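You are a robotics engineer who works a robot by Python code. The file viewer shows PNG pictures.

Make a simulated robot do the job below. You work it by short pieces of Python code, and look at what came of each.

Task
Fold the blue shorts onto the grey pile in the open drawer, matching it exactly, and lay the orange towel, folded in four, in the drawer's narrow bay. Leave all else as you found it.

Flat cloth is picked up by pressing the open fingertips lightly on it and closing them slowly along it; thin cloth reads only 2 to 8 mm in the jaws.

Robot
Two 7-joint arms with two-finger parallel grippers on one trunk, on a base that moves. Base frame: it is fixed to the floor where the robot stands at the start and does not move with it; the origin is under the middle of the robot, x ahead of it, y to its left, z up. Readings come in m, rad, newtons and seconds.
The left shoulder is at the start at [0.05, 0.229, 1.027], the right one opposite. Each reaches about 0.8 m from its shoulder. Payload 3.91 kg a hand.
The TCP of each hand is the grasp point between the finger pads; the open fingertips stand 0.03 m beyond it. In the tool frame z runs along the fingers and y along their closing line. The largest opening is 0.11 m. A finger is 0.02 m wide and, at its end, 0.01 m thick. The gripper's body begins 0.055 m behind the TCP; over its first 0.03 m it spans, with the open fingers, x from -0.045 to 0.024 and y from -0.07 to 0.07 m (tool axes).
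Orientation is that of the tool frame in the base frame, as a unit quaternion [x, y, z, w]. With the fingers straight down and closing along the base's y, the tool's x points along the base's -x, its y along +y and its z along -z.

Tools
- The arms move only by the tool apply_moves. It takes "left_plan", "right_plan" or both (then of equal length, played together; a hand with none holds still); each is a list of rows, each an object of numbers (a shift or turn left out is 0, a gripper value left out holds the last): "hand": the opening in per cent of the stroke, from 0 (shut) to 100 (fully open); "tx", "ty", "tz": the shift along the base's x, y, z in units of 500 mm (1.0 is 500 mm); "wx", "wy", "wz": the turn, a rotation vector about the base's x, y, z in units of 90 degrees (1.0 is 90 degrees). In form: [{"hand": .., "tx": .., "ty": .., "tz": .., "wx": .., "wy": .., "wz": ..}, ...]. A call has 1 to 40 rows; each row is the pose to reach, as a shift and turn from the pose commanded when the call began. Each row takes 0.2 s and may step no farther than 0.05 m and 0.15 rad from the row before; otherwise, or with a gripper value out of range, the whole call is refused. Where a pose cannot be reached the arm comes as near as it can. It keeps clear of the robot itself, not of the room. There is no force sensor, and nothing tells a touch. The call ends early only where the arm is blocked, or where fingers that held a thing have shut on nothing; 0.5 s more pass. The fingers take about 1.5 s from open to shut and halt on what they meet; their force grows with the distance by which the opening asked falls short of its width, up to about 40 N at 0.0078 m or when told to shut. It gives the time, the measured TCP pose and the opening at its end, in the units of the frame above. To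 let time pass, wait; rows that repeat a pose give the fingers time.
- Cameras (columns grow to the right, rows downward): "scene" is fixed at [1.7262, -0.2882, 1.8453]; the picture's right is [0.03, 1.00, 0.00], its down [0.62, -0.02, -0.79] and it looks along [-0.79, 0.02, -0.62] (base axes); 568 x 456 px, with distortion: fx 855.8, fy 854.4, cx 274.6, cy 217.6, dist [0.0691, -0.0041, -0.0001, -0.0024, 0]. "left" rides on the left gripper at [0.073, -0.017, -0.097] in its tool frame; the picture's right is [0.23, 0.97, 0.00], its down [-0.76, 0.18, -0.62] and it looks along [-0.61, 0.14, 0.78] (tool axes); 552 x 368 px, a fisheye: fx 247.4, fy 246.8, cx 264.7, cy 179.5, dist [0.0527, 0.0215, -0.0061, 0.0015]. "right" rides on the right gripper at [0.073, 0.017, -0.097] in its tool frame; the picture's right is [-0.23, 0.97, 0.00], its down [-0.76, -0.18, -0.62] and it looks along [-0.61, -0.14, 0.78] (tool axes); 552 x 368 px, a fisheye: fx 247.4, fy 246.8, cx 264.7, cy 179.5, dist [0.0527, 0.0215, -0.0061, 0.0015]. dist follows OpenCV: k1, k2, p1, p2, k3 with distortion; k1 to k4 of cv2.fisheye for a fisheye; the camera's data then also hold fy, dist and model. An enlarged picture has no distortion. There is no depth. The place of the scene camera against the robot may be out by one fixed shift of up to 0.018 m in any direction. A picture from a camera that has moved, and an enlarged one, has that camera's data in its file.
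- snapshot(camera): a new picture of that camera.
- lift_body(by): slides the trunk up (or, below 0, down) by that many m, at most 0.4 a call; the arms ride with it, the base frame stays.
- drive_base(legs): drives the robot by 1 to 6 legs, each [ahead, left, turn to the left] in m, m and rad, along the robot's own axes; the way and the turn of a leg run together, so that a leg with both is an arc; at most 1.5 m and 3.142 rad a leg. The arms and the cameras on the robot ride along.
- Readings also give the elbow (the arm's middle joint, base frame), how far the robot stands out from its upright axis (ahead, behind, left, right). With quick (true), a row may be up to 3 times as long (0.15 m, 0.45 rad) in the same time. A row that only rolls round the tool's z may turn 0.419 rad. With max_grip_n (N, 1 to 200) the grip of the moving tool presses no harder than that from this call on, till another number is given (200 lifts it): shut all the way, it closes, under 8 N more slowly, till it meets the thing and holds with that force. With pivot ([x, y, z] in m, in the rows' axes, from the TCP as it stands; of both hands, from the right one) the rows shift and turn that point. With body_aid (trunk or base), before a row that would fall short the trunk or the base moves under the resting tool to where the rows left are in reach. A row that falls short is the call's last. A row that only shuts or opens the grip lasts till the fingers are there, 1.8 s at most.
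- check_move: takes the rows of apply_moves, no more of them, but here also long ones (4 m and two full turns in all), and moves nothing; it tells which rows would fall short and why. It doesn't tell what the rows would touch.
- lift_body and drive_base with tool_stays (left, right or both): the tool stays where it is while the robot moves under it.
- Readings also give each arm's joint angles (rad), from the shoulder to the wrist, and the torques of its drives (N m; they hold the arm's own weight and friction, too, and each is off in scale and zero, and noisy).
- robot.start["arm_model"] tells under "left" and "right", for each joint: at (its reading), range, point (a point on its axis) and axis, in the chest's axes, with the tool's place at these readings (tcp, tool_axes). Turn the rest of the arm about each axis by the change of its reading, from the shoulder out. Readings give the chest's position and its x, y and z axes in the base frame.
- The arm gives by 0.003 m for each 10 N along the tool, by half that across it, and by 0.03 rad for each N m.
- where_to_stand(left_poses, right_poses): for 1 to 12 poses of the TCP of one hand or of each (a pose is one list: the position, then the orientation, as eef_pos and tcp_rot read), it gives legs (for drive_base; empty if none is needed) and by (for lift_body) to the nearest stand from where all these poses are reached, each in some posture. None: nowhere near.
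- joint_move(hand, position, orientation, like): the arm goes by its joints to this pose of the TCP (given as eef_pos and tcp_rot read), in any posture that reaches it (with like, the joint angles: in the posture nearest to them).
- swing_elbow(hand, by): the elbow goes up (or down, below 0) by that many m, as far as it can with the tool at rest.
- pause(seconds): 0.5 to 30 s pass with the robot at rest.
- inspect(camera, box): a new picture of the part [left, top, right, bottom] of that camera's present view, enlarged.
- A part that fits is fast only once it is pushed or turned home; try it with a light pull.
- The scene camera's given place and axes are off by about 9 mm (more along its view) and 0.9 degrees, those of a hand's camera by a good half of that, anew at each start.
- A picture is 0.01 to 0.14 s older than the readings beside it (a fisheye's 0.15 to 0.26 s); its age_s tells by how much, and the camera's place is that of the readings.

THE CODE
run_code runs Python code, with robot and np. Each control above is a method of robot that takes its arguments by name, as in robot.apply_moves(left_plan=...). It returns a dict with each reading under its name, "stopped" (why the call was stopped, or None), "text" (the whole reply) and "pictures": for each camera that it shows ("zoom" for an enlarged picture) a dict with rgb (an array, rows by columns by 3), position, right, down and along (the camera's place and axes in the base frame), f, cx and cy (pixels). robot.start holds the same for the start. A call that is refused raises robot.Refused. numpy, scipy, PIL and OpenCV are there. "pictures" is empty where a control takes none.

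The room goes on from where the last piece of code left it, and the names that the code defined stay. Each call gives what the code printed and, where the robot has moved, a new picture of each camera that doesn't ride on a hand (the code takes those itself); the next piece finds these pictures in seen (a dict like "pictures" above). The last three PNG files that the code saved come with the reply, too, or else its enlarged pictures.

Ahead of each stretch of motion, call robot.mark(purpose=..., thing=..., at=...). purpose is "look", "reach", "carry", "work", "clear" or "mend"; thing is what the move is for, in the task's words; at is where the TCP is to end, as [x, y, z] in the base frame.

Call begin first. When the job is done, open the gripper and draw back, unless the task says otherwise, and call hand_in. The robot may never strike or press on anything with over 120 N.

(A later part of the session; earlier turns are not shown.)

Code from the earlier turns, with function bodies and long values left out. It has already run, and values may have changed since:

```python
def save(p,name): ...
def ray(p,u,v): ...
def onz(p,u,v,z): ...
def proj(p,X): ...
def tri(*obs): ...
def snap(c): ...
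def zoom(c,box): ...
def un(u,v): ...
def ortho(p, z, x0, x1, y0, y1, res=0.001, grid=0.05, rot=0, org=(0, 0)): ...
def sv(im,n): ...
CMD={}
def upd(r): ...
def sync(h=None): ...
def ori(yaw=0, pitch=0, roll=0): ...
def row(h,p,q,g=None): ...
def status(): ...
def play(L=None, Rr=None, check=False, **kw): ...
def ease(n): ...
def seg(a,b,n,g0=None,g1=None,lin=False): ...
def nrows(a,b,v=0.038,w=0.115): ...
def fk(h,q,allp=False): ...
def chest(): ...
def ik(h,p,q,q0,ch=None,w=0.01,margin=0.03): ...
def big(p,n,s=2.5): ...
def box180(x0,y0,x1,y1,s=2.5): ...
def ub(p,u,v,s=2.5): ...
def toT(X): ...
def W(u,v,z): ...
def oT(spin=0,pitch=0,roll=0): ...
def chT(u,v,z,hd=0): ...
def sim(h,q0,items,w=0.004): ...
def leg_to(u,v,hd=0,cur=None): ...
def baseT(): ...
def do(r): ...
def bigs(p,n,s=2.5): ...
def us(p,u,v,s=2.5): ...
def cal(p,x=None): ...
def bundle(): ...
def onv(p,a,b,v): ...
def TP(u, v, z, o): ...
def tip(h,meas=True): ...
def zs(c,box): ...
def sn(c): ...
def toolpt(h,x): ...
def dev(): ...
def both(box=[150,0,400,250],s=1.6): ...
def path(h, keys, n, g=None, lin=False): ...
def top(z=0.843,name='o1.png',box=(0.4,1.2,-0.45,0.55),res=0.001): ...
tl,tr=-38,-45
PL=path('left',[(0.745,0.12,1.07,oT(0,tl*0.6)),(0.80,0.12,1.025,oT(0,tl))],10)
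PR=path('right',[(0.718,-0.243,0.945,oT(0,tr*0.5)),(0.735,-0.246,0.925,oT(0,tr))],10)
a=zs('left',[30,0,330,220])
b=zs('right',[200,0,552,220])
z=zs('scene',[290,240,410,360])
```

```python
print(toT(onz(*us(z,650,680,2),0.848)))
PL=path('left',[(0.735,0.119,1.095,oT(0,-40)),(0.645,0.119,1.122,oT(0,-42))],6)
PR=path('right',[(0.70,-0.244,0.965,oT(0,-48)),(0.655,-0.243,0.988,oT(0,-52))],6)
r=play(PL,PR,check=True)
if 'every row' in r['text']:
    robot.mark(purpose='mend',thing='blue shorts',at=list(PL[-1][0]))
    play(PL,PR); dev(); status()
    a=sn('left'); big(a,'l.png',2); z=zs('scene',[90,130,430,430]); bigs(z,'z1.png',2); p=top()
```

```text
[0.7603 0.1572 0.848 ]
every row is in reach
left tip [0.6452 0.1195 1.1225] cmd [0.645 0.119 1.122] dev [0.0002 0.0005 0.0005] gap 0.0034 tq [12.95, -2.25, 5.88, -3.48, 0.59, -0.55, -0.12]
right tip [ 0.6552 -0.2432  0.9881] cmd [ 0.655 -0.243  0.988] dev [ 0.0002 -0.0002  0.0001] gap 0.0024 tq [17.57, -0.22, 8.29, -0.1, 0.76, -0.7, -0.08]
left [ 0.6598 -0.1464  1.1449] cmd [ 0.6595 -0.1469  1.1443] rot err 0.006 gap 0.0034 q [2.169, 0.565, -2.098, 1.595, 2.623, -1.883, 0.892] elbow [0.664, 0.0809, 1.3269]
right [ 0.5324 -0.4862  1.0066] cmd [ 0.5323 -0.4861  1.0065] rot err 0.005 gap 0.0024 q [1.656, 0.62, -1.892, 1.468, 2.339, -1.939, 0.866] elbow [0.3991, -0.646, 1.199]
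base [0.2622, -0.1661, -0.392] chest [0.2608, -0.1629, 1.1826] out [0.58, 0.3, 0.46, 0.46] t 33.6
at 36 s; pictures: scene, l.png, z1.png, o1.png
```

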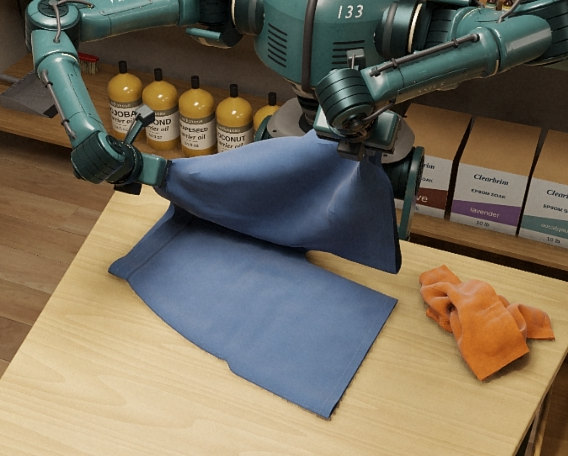

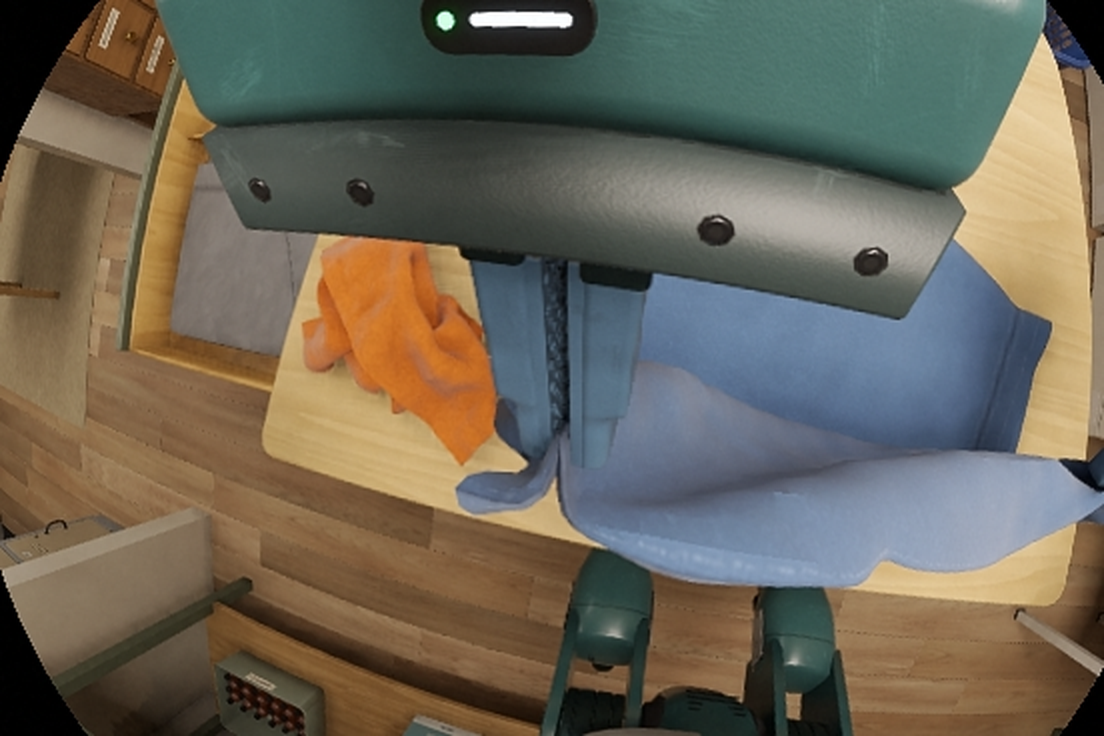

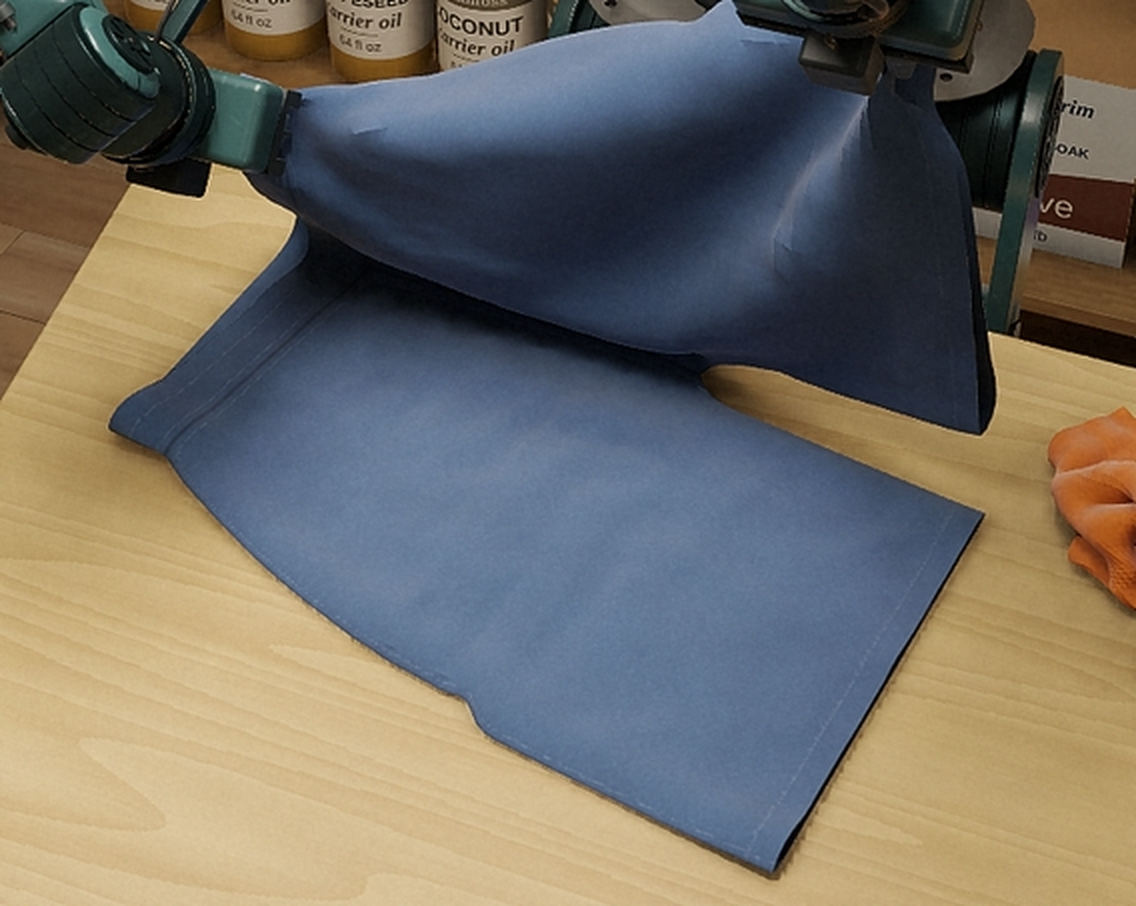

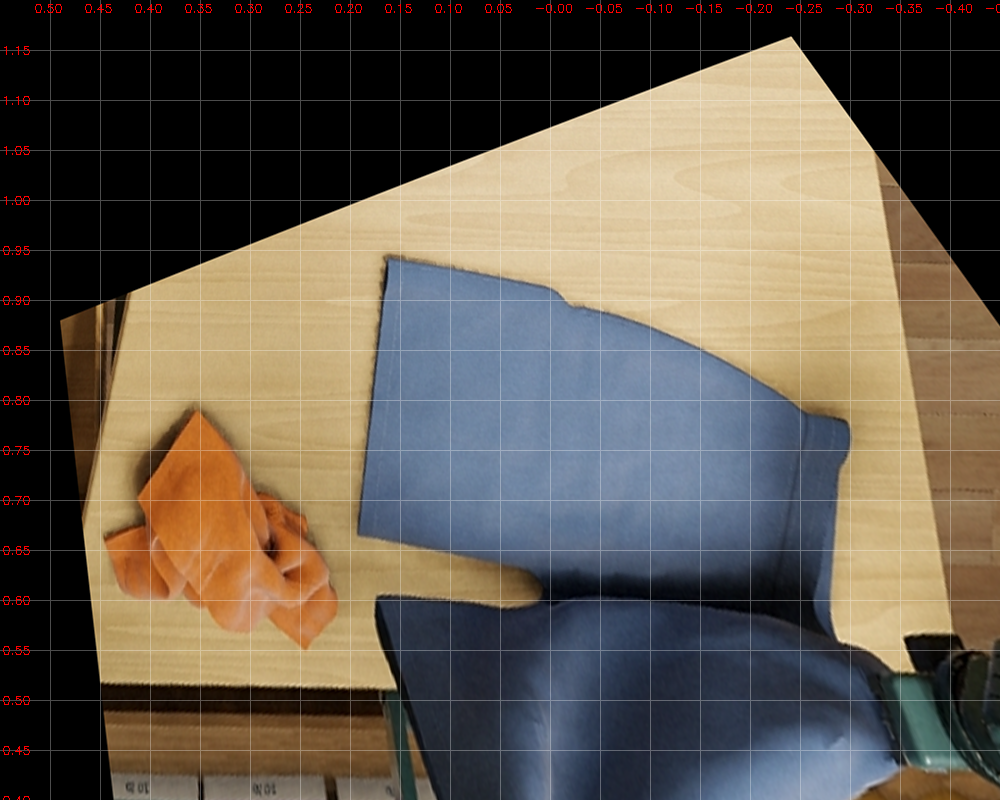

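```python
PL=path('left',[(0.655,0.12,1.085,oT(0,-45)),(0.695,0.122,1.052,oT(0,-47)),(0.76,0.122,1.003,oT(0,-45))],9)
PR=path('right',[(0.668,-0.246,0.972,oT(0,-54)),(0.69,-0.249,0.955,oT(0,-54)),(0.72,-0.25,0.932,oT(0,-50))],9)
r=play(PL,PR,check=True)
if 'every row' in r['text']:
    robot.mark(purpose='work',thing='blue shorts',at=list(PL[-1][0]))
    play(PL,PR); dev(); status()
    a=sn('left'); big(a,'l.png',2); z=zs('scene',[90,130,430,430]); bigs(z,'z1.png',2); p=top()
```

```text
every row is in reach
left tip [0.7603 0.1221 1.0031] cmd [0.76  0.122 1.003] dev [0.0003 0.0001 0.0001] gap 0.0034 tq [17.98, -0.31, 3.9, -2.54, 0.31, -0.55, 0.07]
right tip [ 0.7199 -0.2499  0.9322] cmd [ 0.72  -0.25   0.932] dev [-0.0001  0.0001  0.0002] gap 0.0024 tq [20.39, 0.68, 7.29, -0.73, 0.43, -0.85, -0.04]
left [ 0.7681 -0.189   1.0243] cmd [ 0.7678 -0.1889  1.0242] rot err 0.001 gap 0.0034 q [1.772, 0.265, -2.168, 0.901, 2.452, -1.981, 0.525] elbow [0.6959, -0.025, 1.233]
right [ 0.5889 -0.5172  0.9515] cmd [ 0.589  -0.5174  0.9513] rot err 0.003 gap 0.0024 q [1.529, 0.45, -1.897, 1.065, 2.199, -1.979, 0.627] elbow [0.439, -0.6121, 1.1649]
base [0.2622, -0.1661, -0.392] chest [0.2604, -0.1629, 1.1833] out [0.67, 0.3, 0.37, 0.42] t 38.1
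at 38 s; pictures: scene, l.png, z1.png, o1.png
```

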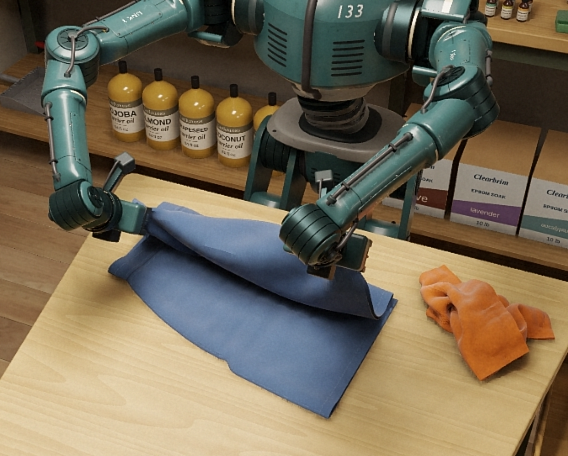

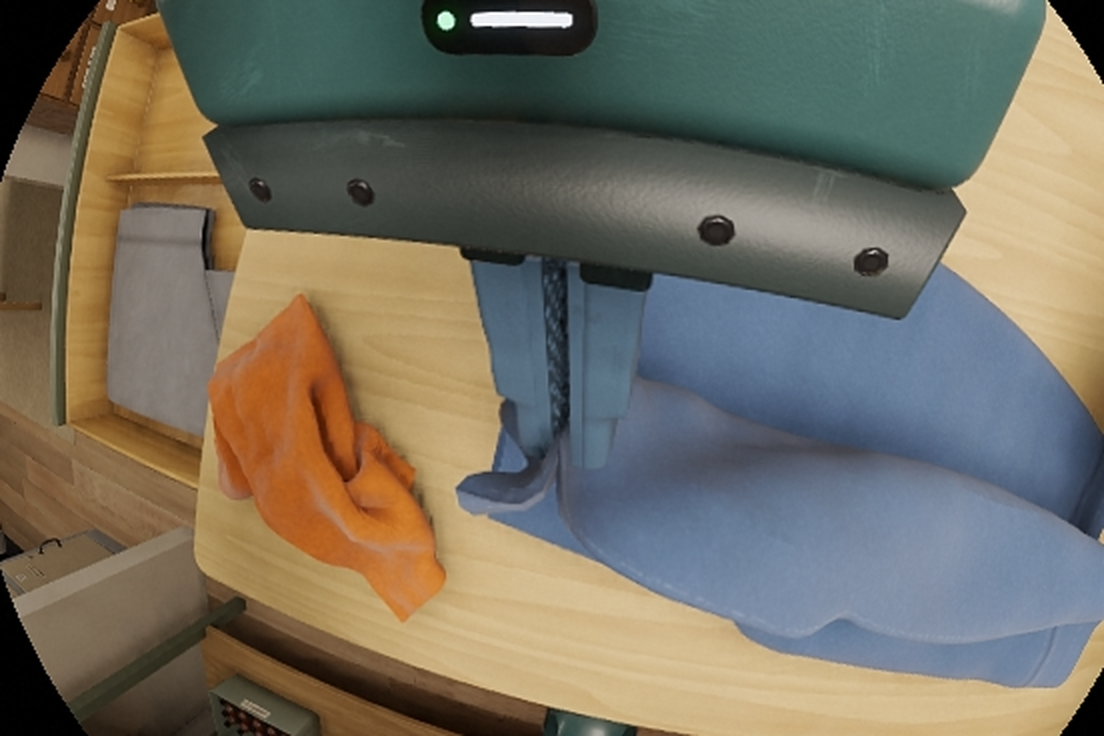

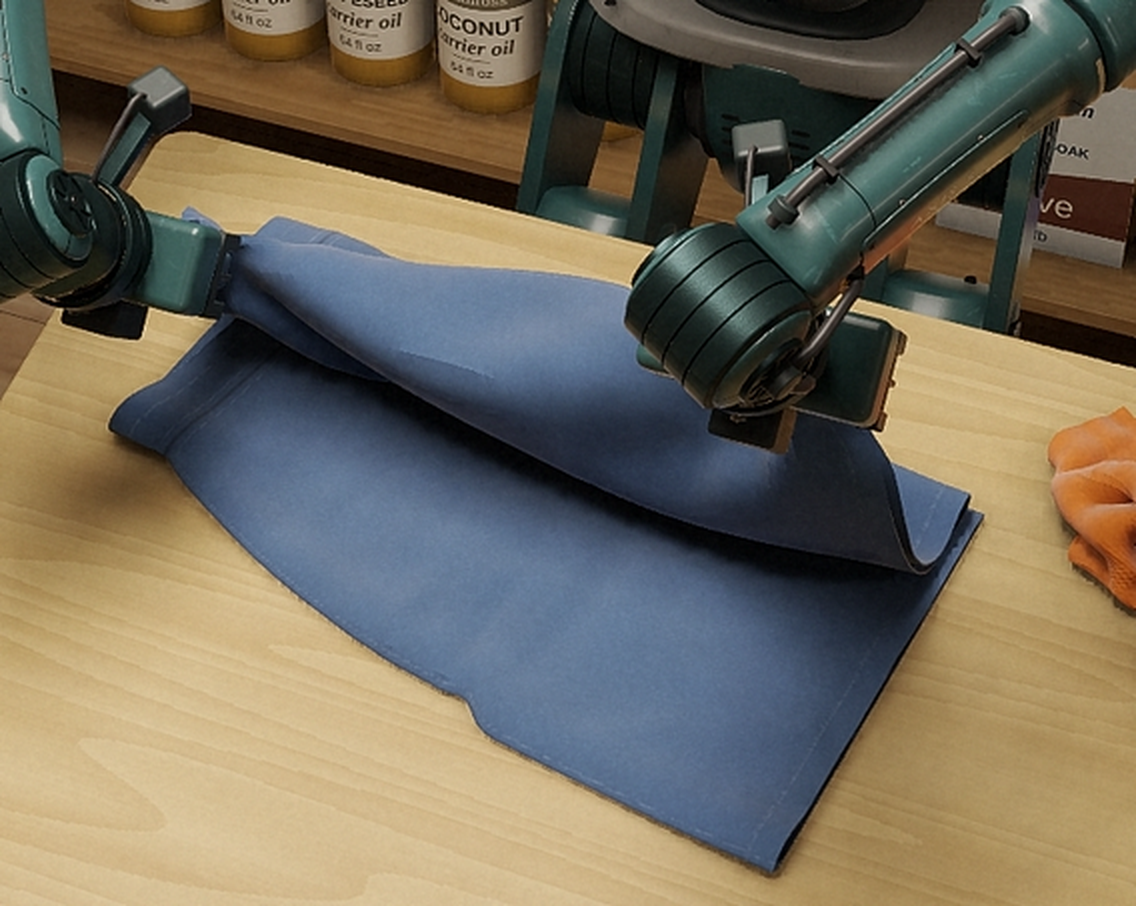

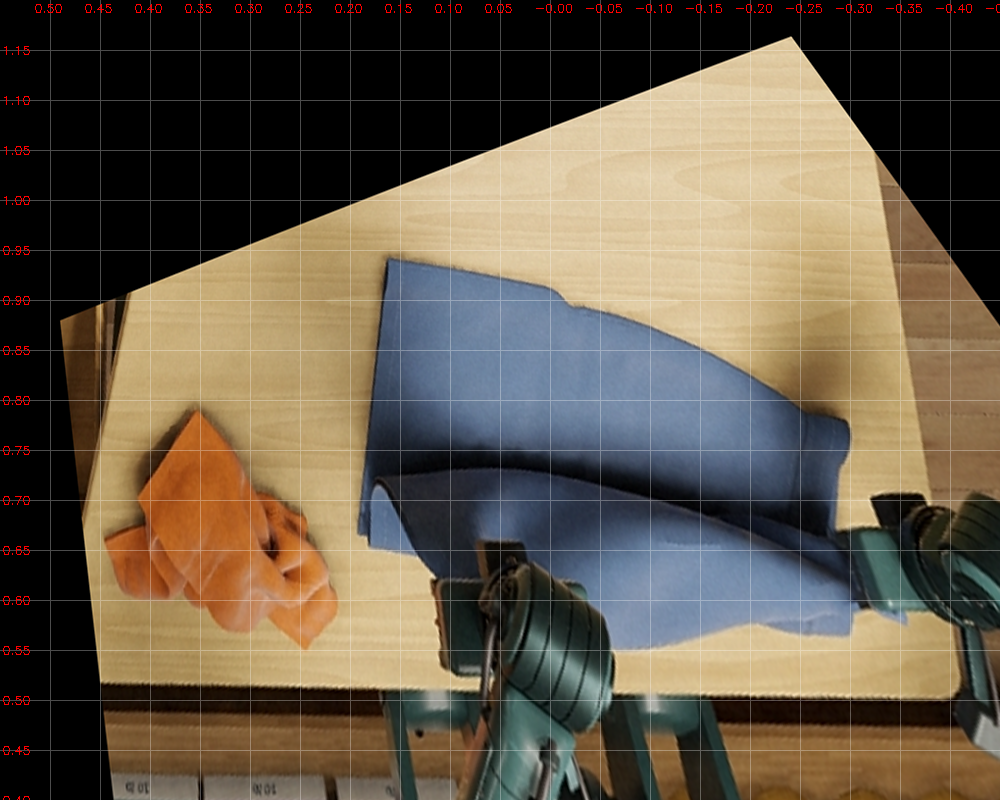

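```python
for te in [-30,-26,-22,-18,-14]:
    PL=path('left',[(0.82,0.117,0.95,oT(0,-39)),(0.882,0.111,0.888,oT(0,te))],7)
    PR=path('right',[(0.743,-0.252,0.912,oT(0,-48)),(0.763,-0.254,0.89,oT(0,-46))],7)
    r=play(PL,PR,check=True)
    if 'every row' in r['text']: break
print(te)
if 'every row' in r['text']:
    robot.mark(purpose='work',thing='blue shorts',at=list(PL[-1][0]))
    play(PL,PR); dev(); status()
    a=sn('left'); big(a,'l.png',2); z=zs('scene',[90,130,430,430]); bigs(z,'z1.png',2); b=sn('right'); big(b,'r.png',2)
```

```text
left hand would fall short: row 4, 5, 6, 7 (row 4: joint 3, 6 at its end (1 is at the shoulder); short by 0.016 m and 0.017 rad; no clear posture reaches the last pose from here; it does with the base 0.1 m ahead and 0.0 to the left; it does with the tool turned by [-0.209, -0.489, 0.0] rad about the base axes; with body_aid the robot looks for a place from which the rows are in reach)
left hand would fall short: row 4, 5, 6, 7 (row 4: joint 3, 6 at its end (1 is at the shoulder); short by 0.011 m and 0.017 rad; no clear posture reaches the last pose from here; it does with the base 0.1 m ahead and 0.0 to the left; it does with the tool turned by [-0.209, -0.489, 0.0] rad about the base axes; with body_aid the robot looks for a place from which the rows are in reach)
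left hand would fall short: row 4, 5, 6, 7 (row 4: joint 3, 6 at its end (1 is at the shoulder); short by 0.006 m and 0.017 rad; no clear posture reaches the last pose from here; it does with the base 0.1 m ahead and 0.0 to the left; it does with the tool turned by [0.175, -0.471, -0.14] rad about the base axes; with body_aid the robot looks for a place from which the rows are in reach)
every row is in reach
-18
left tip [0.8819 0.1113 0.8887] cmd [0.882 0.111 0.888] dev [-0.0001  0.0003  0.0007] gap 0.0034 tq [17.94, 0.06, 1.76, -4.14, 0.06, -0.09, 0.01]
right tip [ 0.7631 -0.2538  0.8898] cmd [ 0.763 -0.254  0.89 ] dev [ 0.0001  0.0002 -0.0002] gap 0.0024 tq [21.59, 0.4, 5.34, -1.28, 0.42, -0.99, -0.02]
left [ 0.8649 -0.2411  0.9173] cmd [ 0.8651 -0.2415  0.9165] rot err 0.007 gap 0.0034 q [1.573, 0.014, -2.407, 0.393, 2.443, -1.585, 0.243] elbow [0.677, -0.098, 1.1689]
right [ 0.6259 -0.5369  0.9107] cmd [ 0.6258 -0.5371  0.9108] rot err 0.003 gap 0.0024 q [1.457, 0.29, -1.95, 0.719, 2.129, -1.962, 0.417] elbow [0.468, -0.5742, 1.1409]
base [0.2622, -0.1661, -0.392] chest [0.2603, -0.1628, 1.1828] out [0.7, 0.3, 0.3, 0.37] t 40.7
at 41 s; pictures: scene, l.png, z1.png, r.png
```

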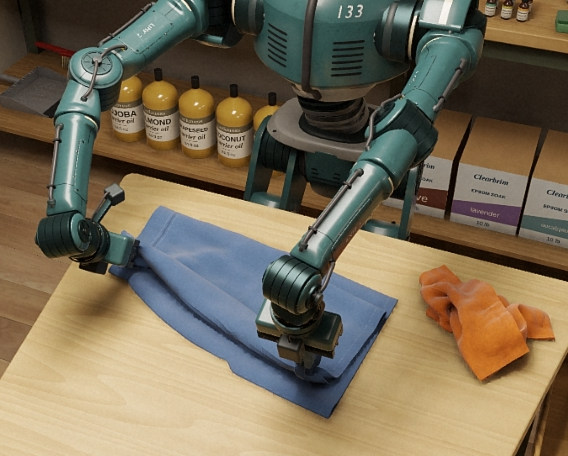

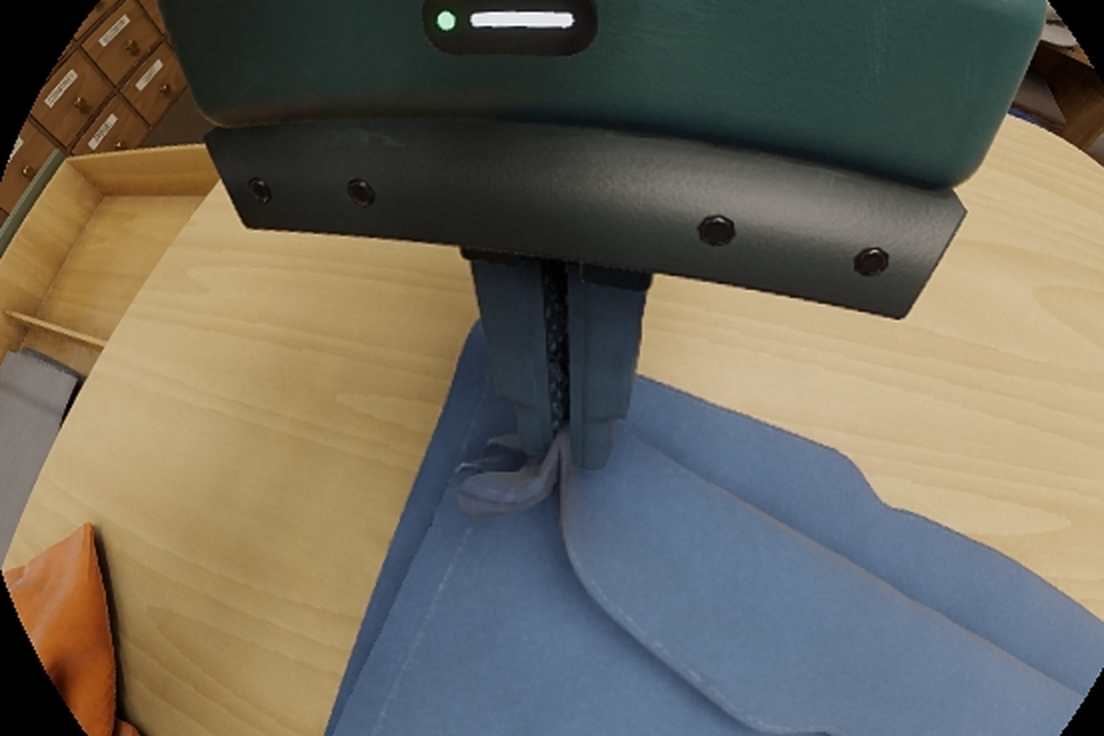

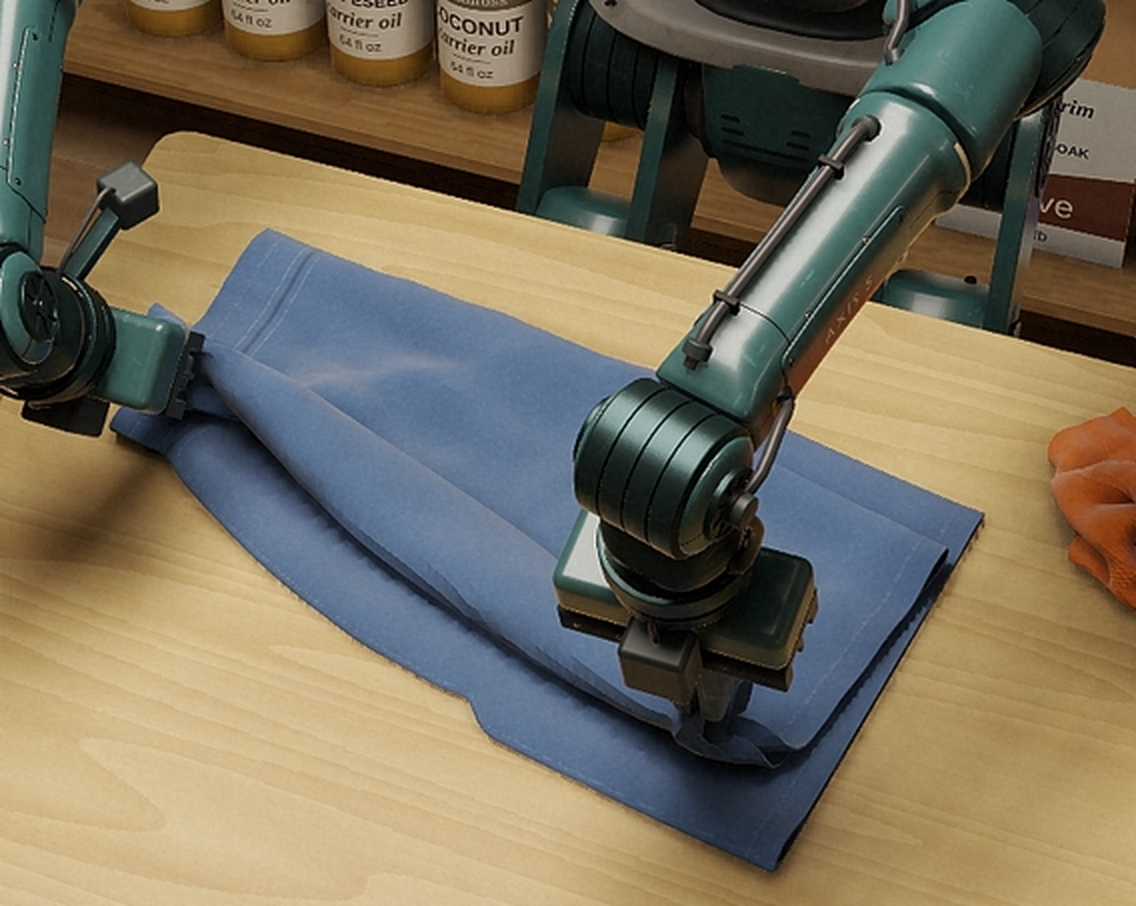

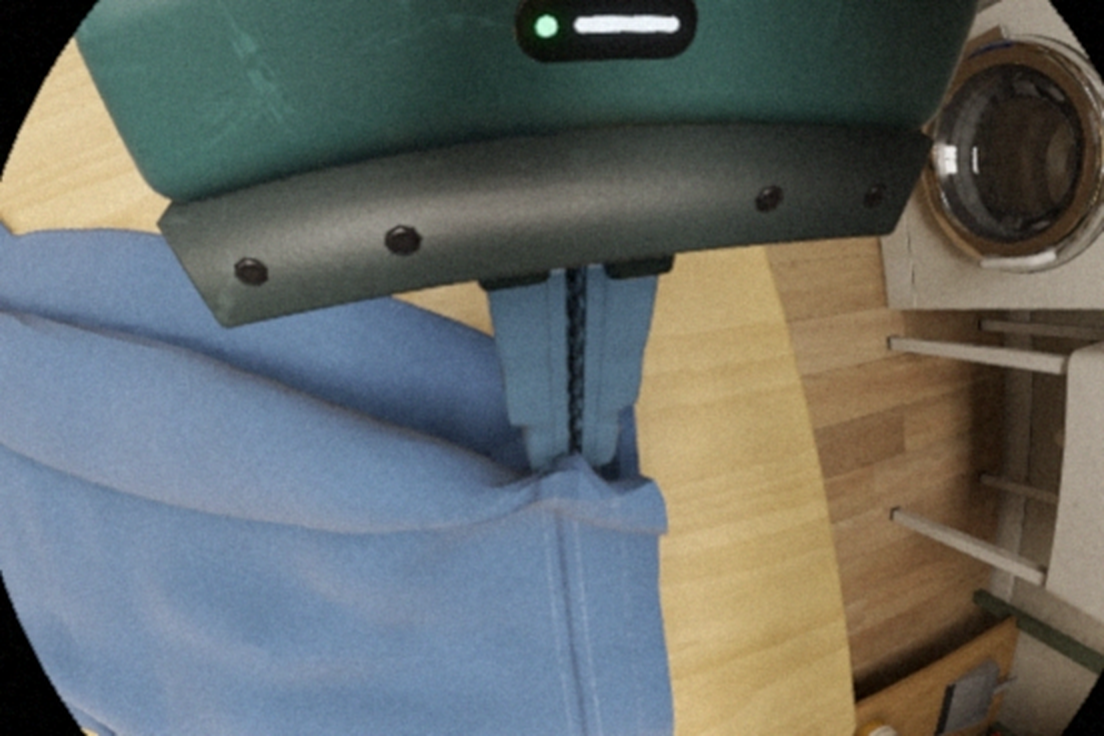

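```python
print(toT(onz(*us(z,947,550,2),0.853)),toT(onz(*us(z,983,514,2),0.845)),toT(onz(*us(z,268,229,2),0.855)))
PL=[(*TP(0.882,0.113,0.888,oT(0,-18)),14),(*TP(0.882,0.116,0.888,oT(0,-18)),28),(*TP(0.884,0.118,0.889,oT(0,-17)),40),(*TP(0.895,0.12,0.895,oT(0,-12)),46),(*TP(0.91,0.12,0.91,oT(0,-7)),46),(*TP(0.92,0.12,0.935,oT(0,-2)),46),(*TP(0.92,0.12,0.965,oT(0,2)),46)]
PR=[(*TP(0.763,-0.256,0.89,oT(0,-46)),14),(*TP(0.763,-0.258,0.89,oT(0,-46)),28),(*TP(0.766,-0.26,0.891,oT(0,-45)),40),(*TP(0.785,-0.26,0.897,oT(0,-39)),46),(*TP(0.805,-0.26,0.912,oT(0,-32)),46),(*TP(0.818,-0.26,0.937,oT(0,-25)),46),(*TP(0.82,-0.26,0.967,oT(0,-18)),46)]
r=play(PL,PR,check=True)
if 'every row' in r['text']:
    robot.mark(purpose='clear',thing='blue shorts',at=list(PL[-1][0]))
    play(PL,PR); dev(); status()
    a=sn('left'); big(a,'l.png',2); z=zs('scene',[90,130,430,430]); bigs(z,'z1.png',2); p=top()
```

```text
[0.7108 0.1841 0.853 ] [0.6683 0.1934 0.845 ] [ 0.5922 -0.2887  0.855 ]
every row is in reach
left tip [0.9202 0.1208 0.9653] cmd [0.92  0.12  0.965] dev [0.0002 0.0008 0.0003] gap 0.051 tq [17.31, -1.37, 4.6, -3.23, 0.15, 0.0, -0.01]
right tip [ 0.82   -0.2602  0.9677] cmd [ 0.82  -0.26   0.967] dev [ 0.     -0.0002  0.0007] gap 0.0504 tq [19.82, -1.01, 7.83, -1.21, 0.39, -0.44, -0.04]
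left [ 0.8945 -0.2432  0.9953] cmd [ 0.8941 -0.2439  0.995 ] rot err 0.003 gap 0.051 q [1.813, 0.286, -2.129, 0.934, 2.04, -1.307, 0.524] elbow [0.695, -0.0179, 1.2451]
right [ 0.6645 -0.56    0.9963] cmd [ 0.6647 -0.5599  0.9955] rot err 0.003 gap 0.0504 q [1.735, 0.508, -1.902, 1.15, 1.981, -1.662, 0.595] elbow [0.4239, -0.6239, 1.222]
base [0.2622, -0.1661, -0.392] chest [0.2605, -0.1627, 1.1827] out [0.66, 0.3, 0.38, 0.44] t 43.3
at 43 s; pictures: scene, l.png, z1.png, o1.png
```

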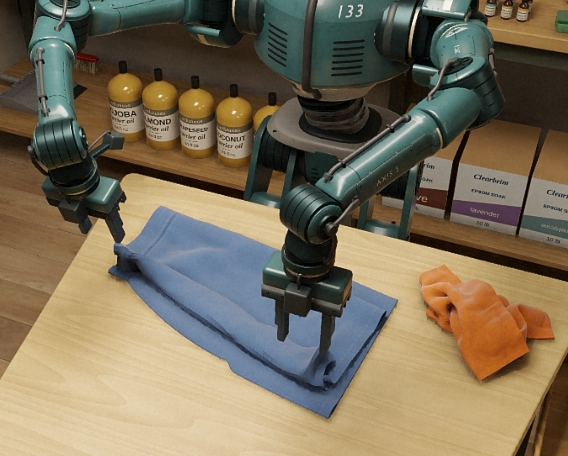

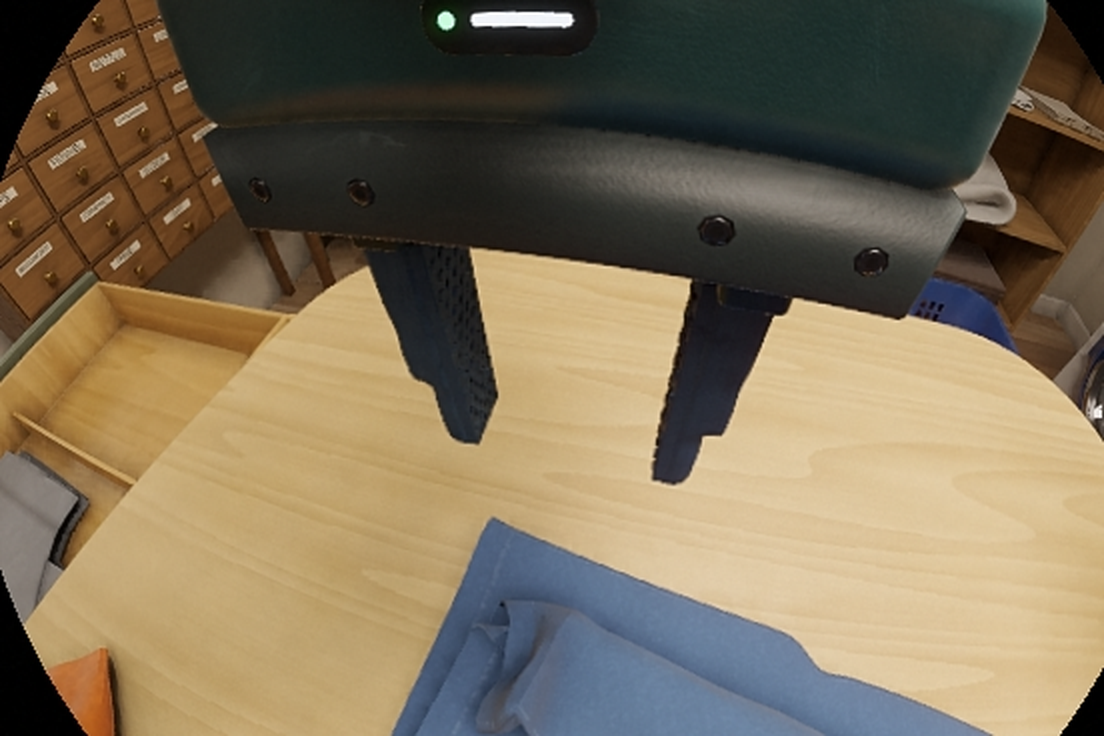

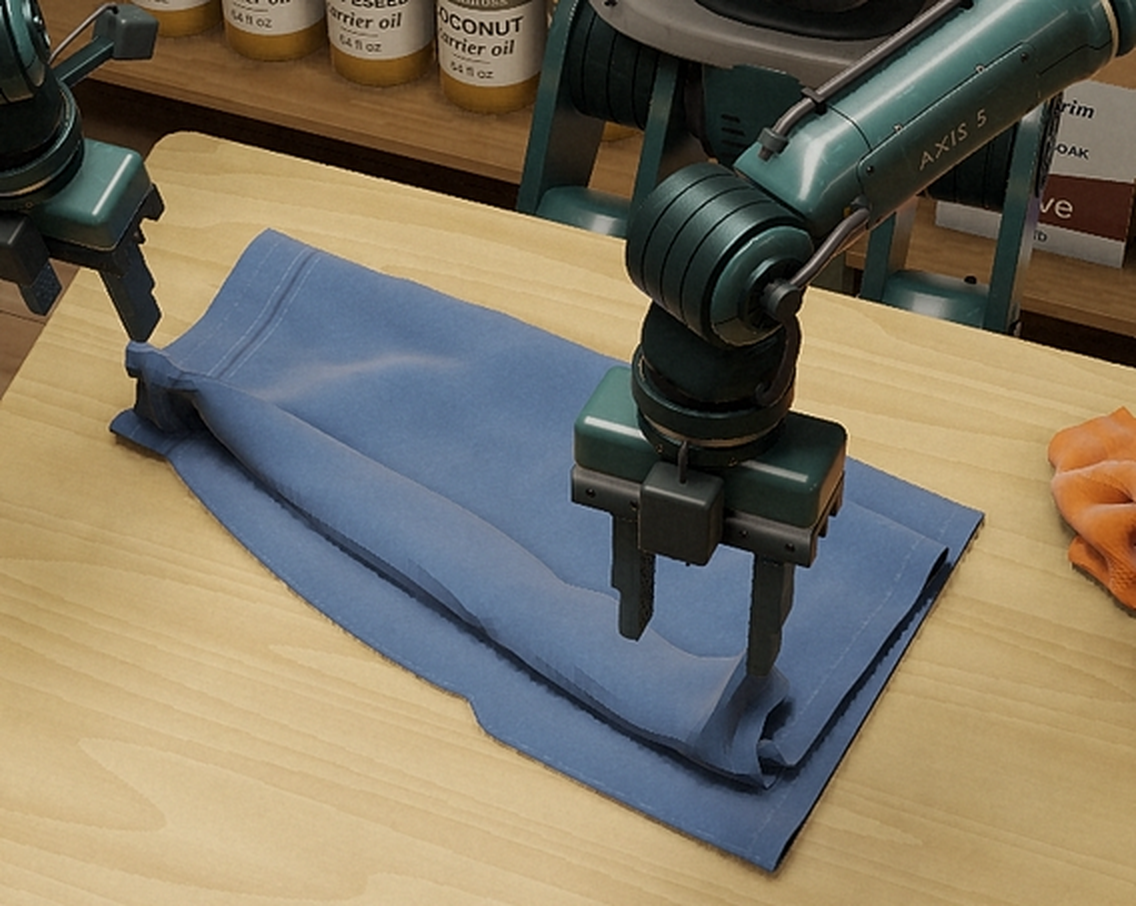

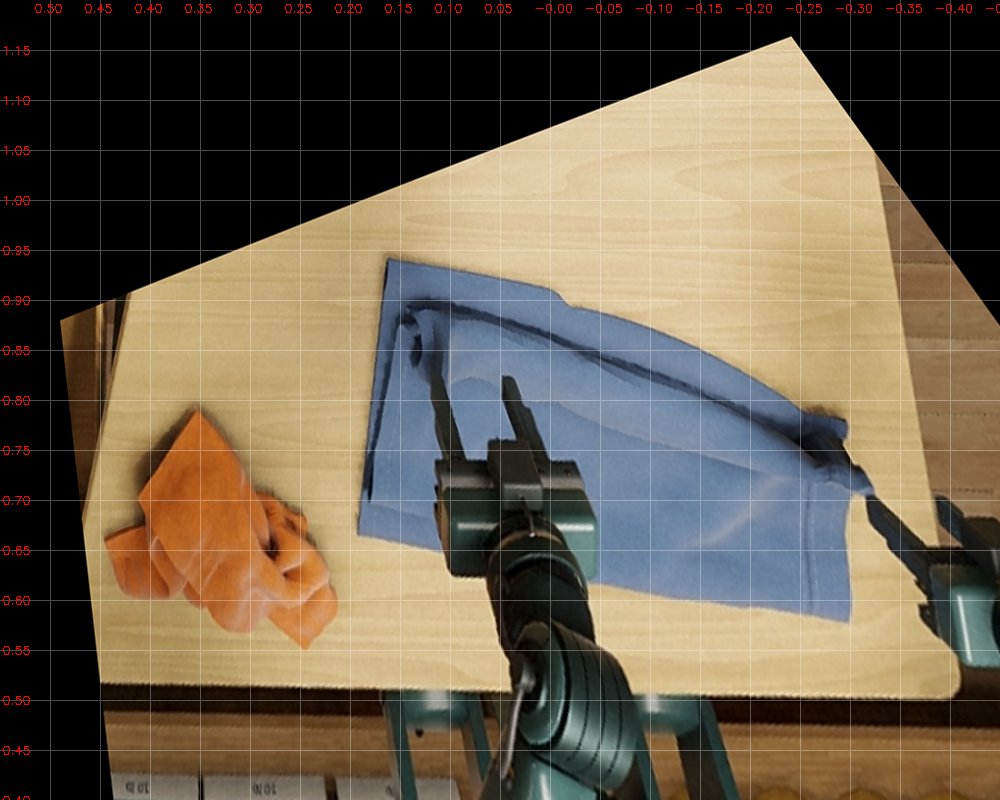

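```python
gL=TP(0.78,0.07,0.93,oT(0,0)); gR=TP(0.70,-0.19,0.93,oT(0,0))
robot.mark(purpose='mend',thing='blue shorts',at=list(gL[0]))
play(seg(CMD['left'],gL,5),seg(CMD['right'],gR,5)); dev()
D1=zs('left',[130,0,400,230]); D2=zs('right',[130,0,400,230]); big(D1,'l.png',2.2); big(D2,'r.png',2.2); D3=zs('scene',[90,200,400,430]); bigs(D3,'z1.png',2.2)
```

```text
left tip [0.7797 0.0702 0.9305] cmd [0.78 0.07 0.93] dev [-0.0003  0.0002  0.0005] gap 0.051 tq [14.13, -0.25, 5.26, -2.65, 0.18, -0.08, -0.1]
right tip [ 0.7001 -0.1896  0.9299] cmd [ 0.7  -0.19  0.93] dev [ 0.0001  0.0004 -0.0001] gap 0.0504 tq [14.82, 0.01, 8.54, -0.81, 0.17, 0.01, -0.07]
at 45 s; pictures: scene, l.png, r.png, z1.png
```

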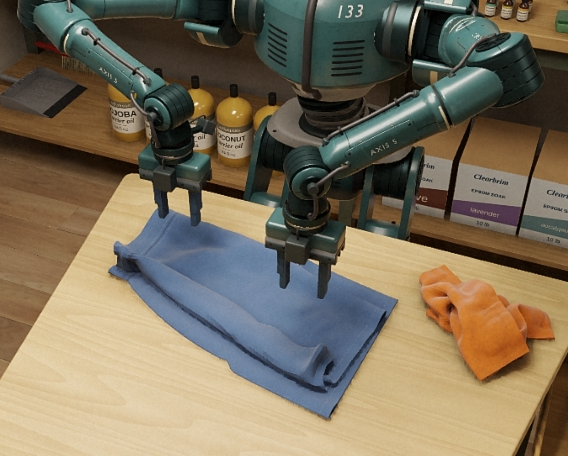

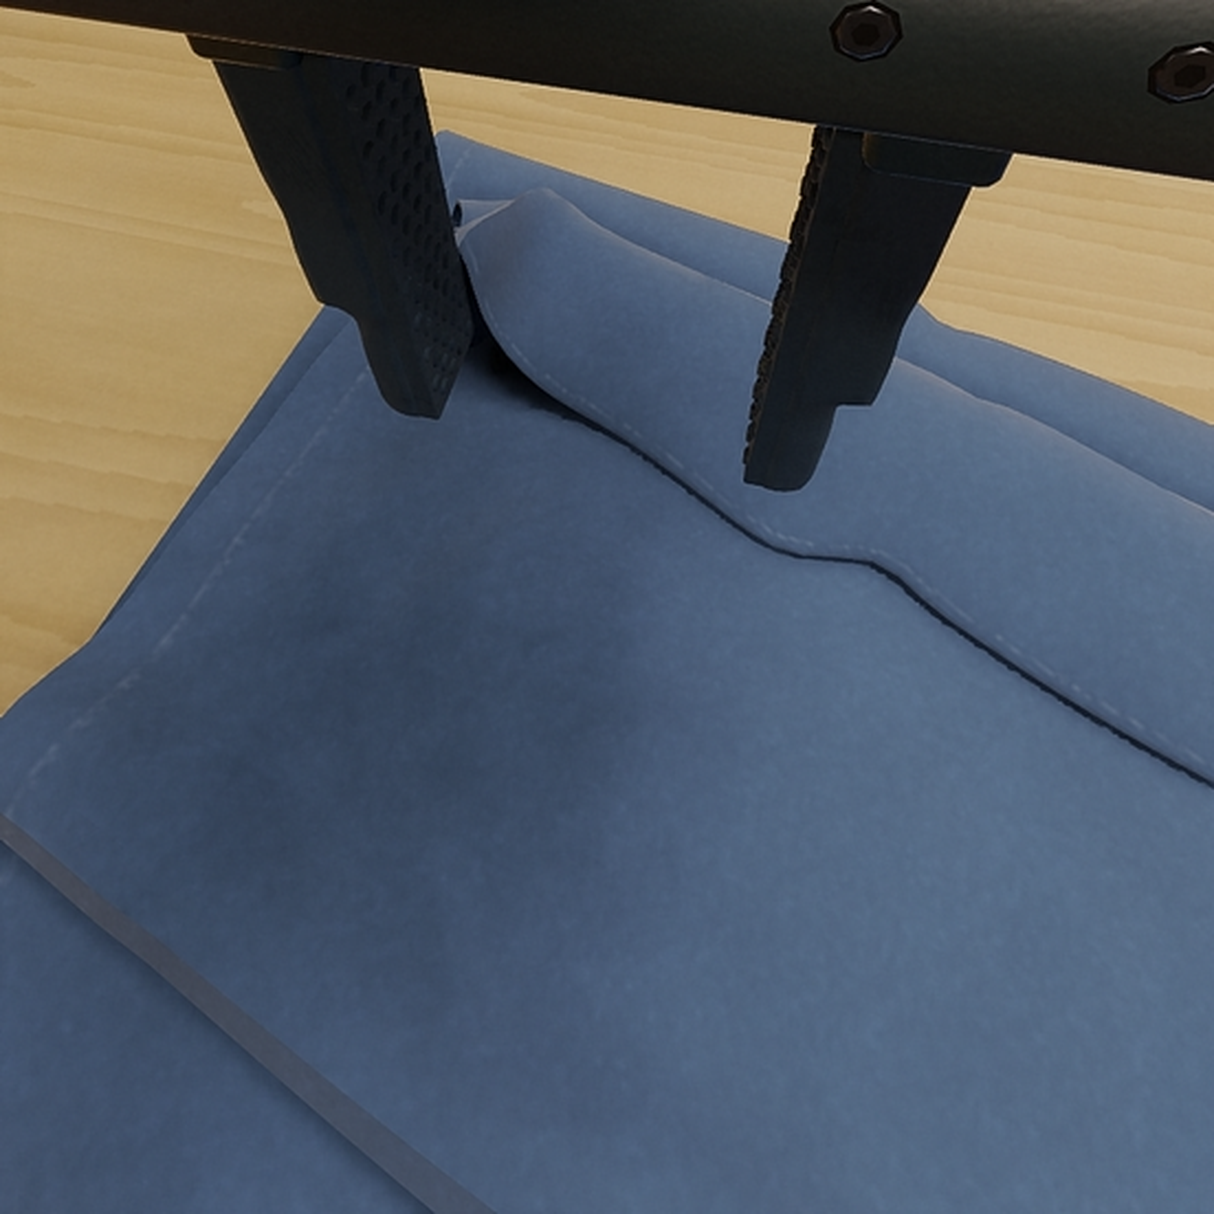

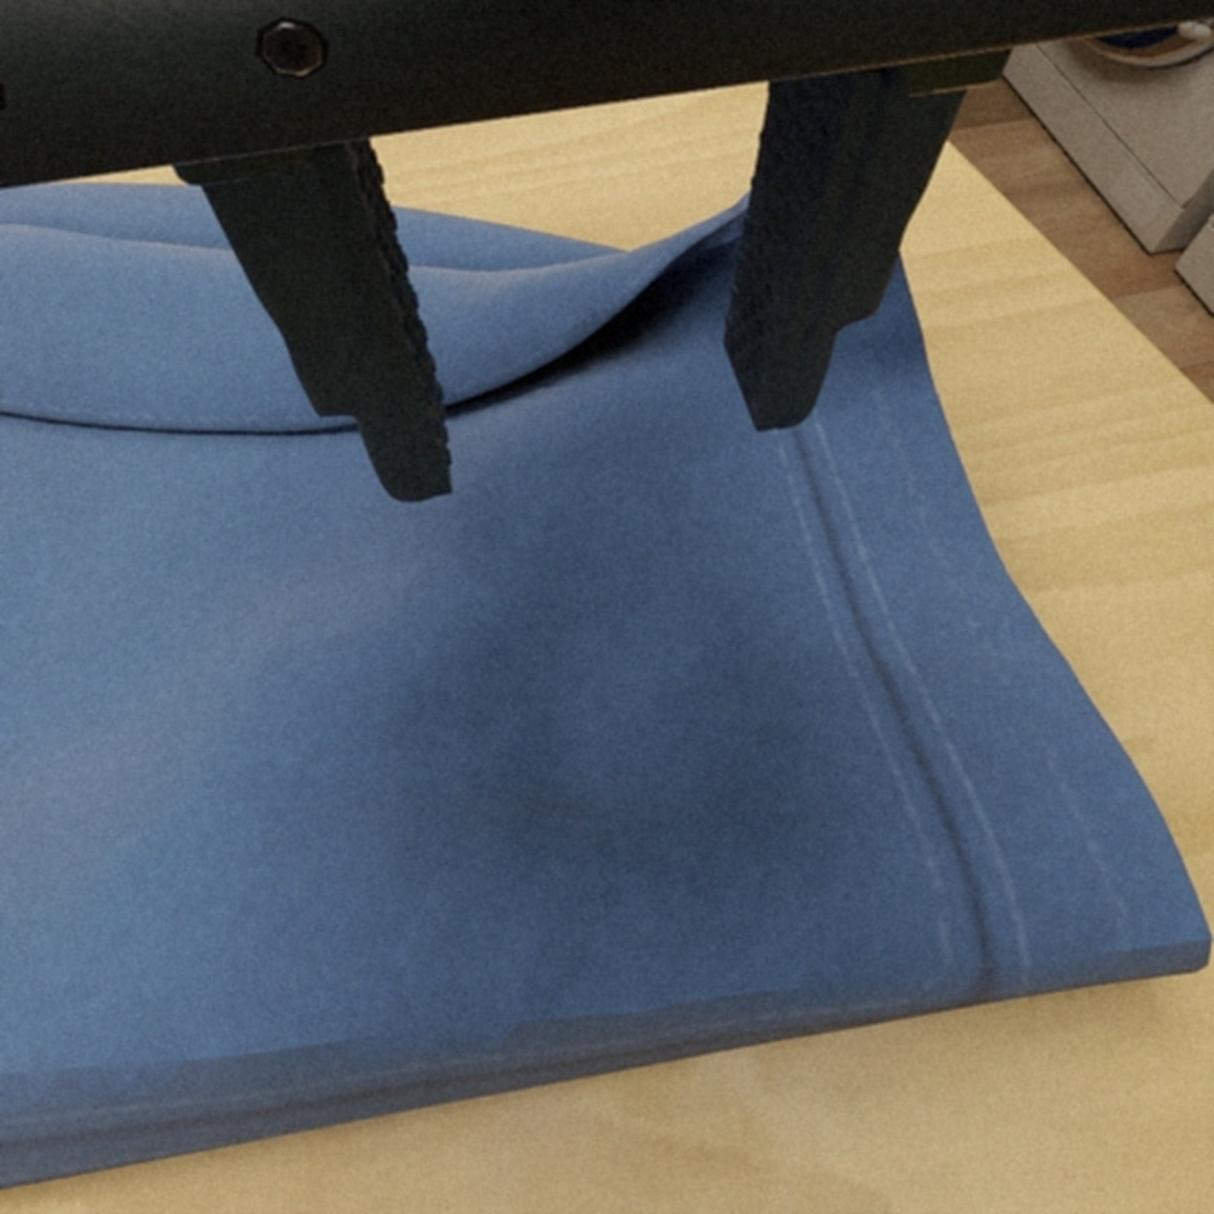

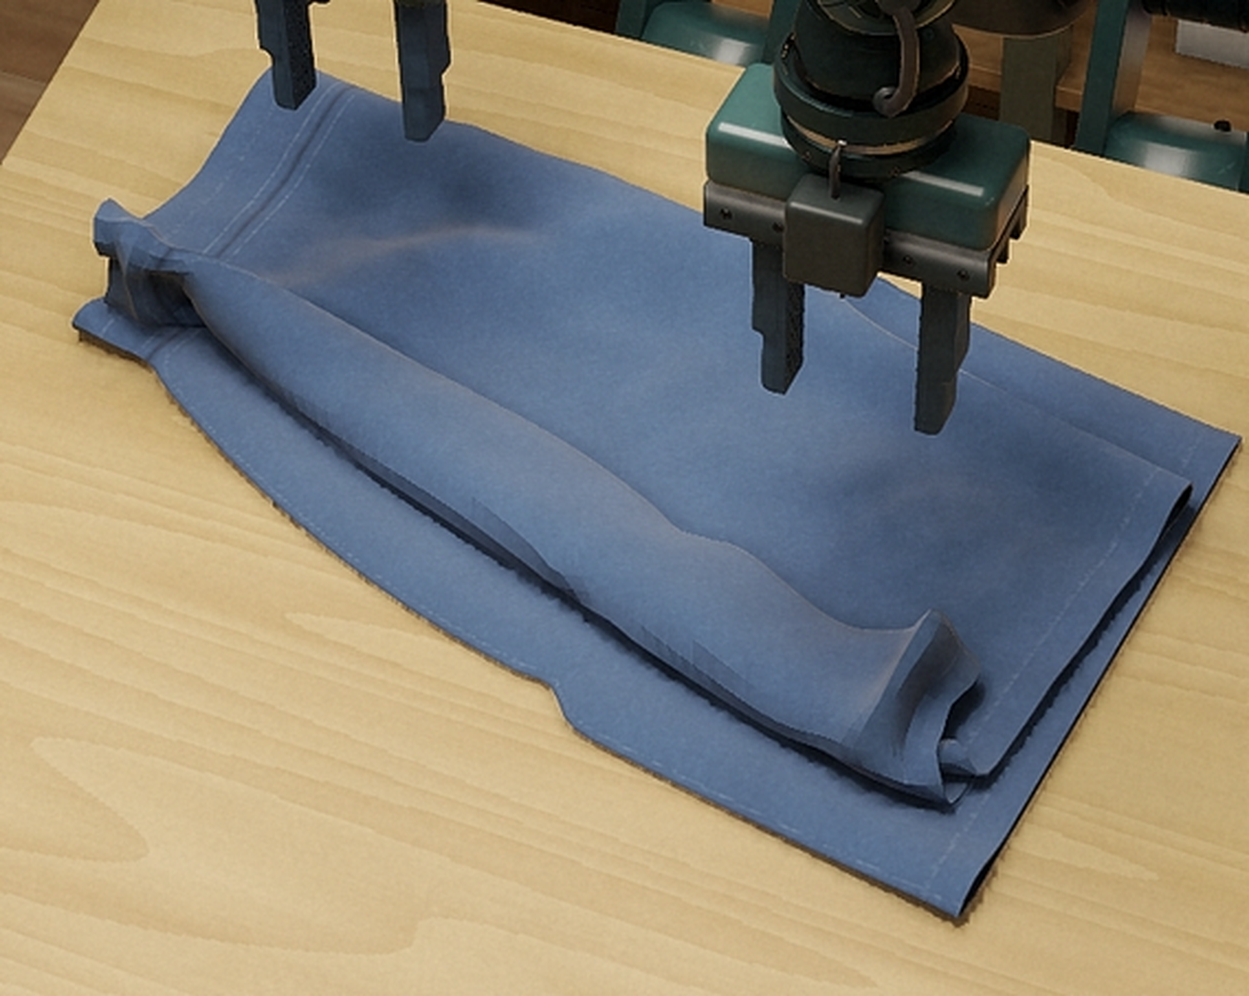

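```python
for a,b in [((800,555),(737,545)),((875,563),(688,535)),((545,190),(890,700)),((465,245),(932,612))]:
    X,e=tri(ub(D1,*a,2.2),us(D3,*b,2.2)); print(toT(X),e)
print([list(toT(onz(*ub(D1,*a,2.2),0.855))[:2]) for a in [(550,395),(700,495),(800,555),(1000,660),(1210,785)]])
print([list(toT(onz(*ub(D2,*a,2.2),0.855))[:2]) for a in [(0,412),(200,432),(450,408),(600,335)]])
print(toT(tri(ub(D2,1205,940,2.2),us(D3,272,72,2.2))[0]))
oS=oT(0,12)
gL=TP(0.772,0.066,0.85,oS); gR=TP(0.705,-0.198,0.847,oS)
robot.mark(purpose='mend',thing='blue shorts',at=list(gL[0]))
play(seg(CMD['left'],gL,6,46,95),seg(CMD['right'],gR,6,46,100)); dev()
a,b=both([100,0,450,300],s=1.3)
```

```text
[0.8022 0.0227 0.8467] [0.0003, 0.0003]
[0.8046 0.0035 0.847 ] [0.0014, 0.0014]
[0.8824 0.1126 0.8755] [0.0023, 0.0023]
[0.8459 0.1194 0.8891] [0.0009, 0.0009]
[[np.float64(0.8276), np.float64(0.0942)], [np.float64(0.8081), np.float64(0.0499)], [np.float64(0.7984), np.float64(0.0242)], [np.float64(0.7846), np.float64(-0.0212)], [np.float64(0.7692), np.float64(-0.0617)]]
[[np.float64(0.7884), np.float64(-0.0384)], [np.float64(0.7697), np.float64(-0.0924)], [np.float64(0.7624), np.float64(-0.1591)], [np.float64(0.7778), np.float64(-0.2049)]]
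[ 0.6135 -0.2824  0.8631]
left tip [0.7711 0.0664 0.8501] cmd [0.772 0.066 0.85 ] dev [-0.0009  0.0004  0.0001] gap 0.1044 tq [13.4, -0.98, 5.38, -1.26, -0.16, -0.06, -0.11]
right tip [ 0.7044 -0.1973  0.8489] cmd [ 0.705 -0.198  0.847] dev [-0.0006  0.0007  0.0019] gap 0.11 tq [13.68, -0.51, 6.4, 0.79, 0.09, 0.2, 0.02]
at 46 s; pictures: scene, both.png
```

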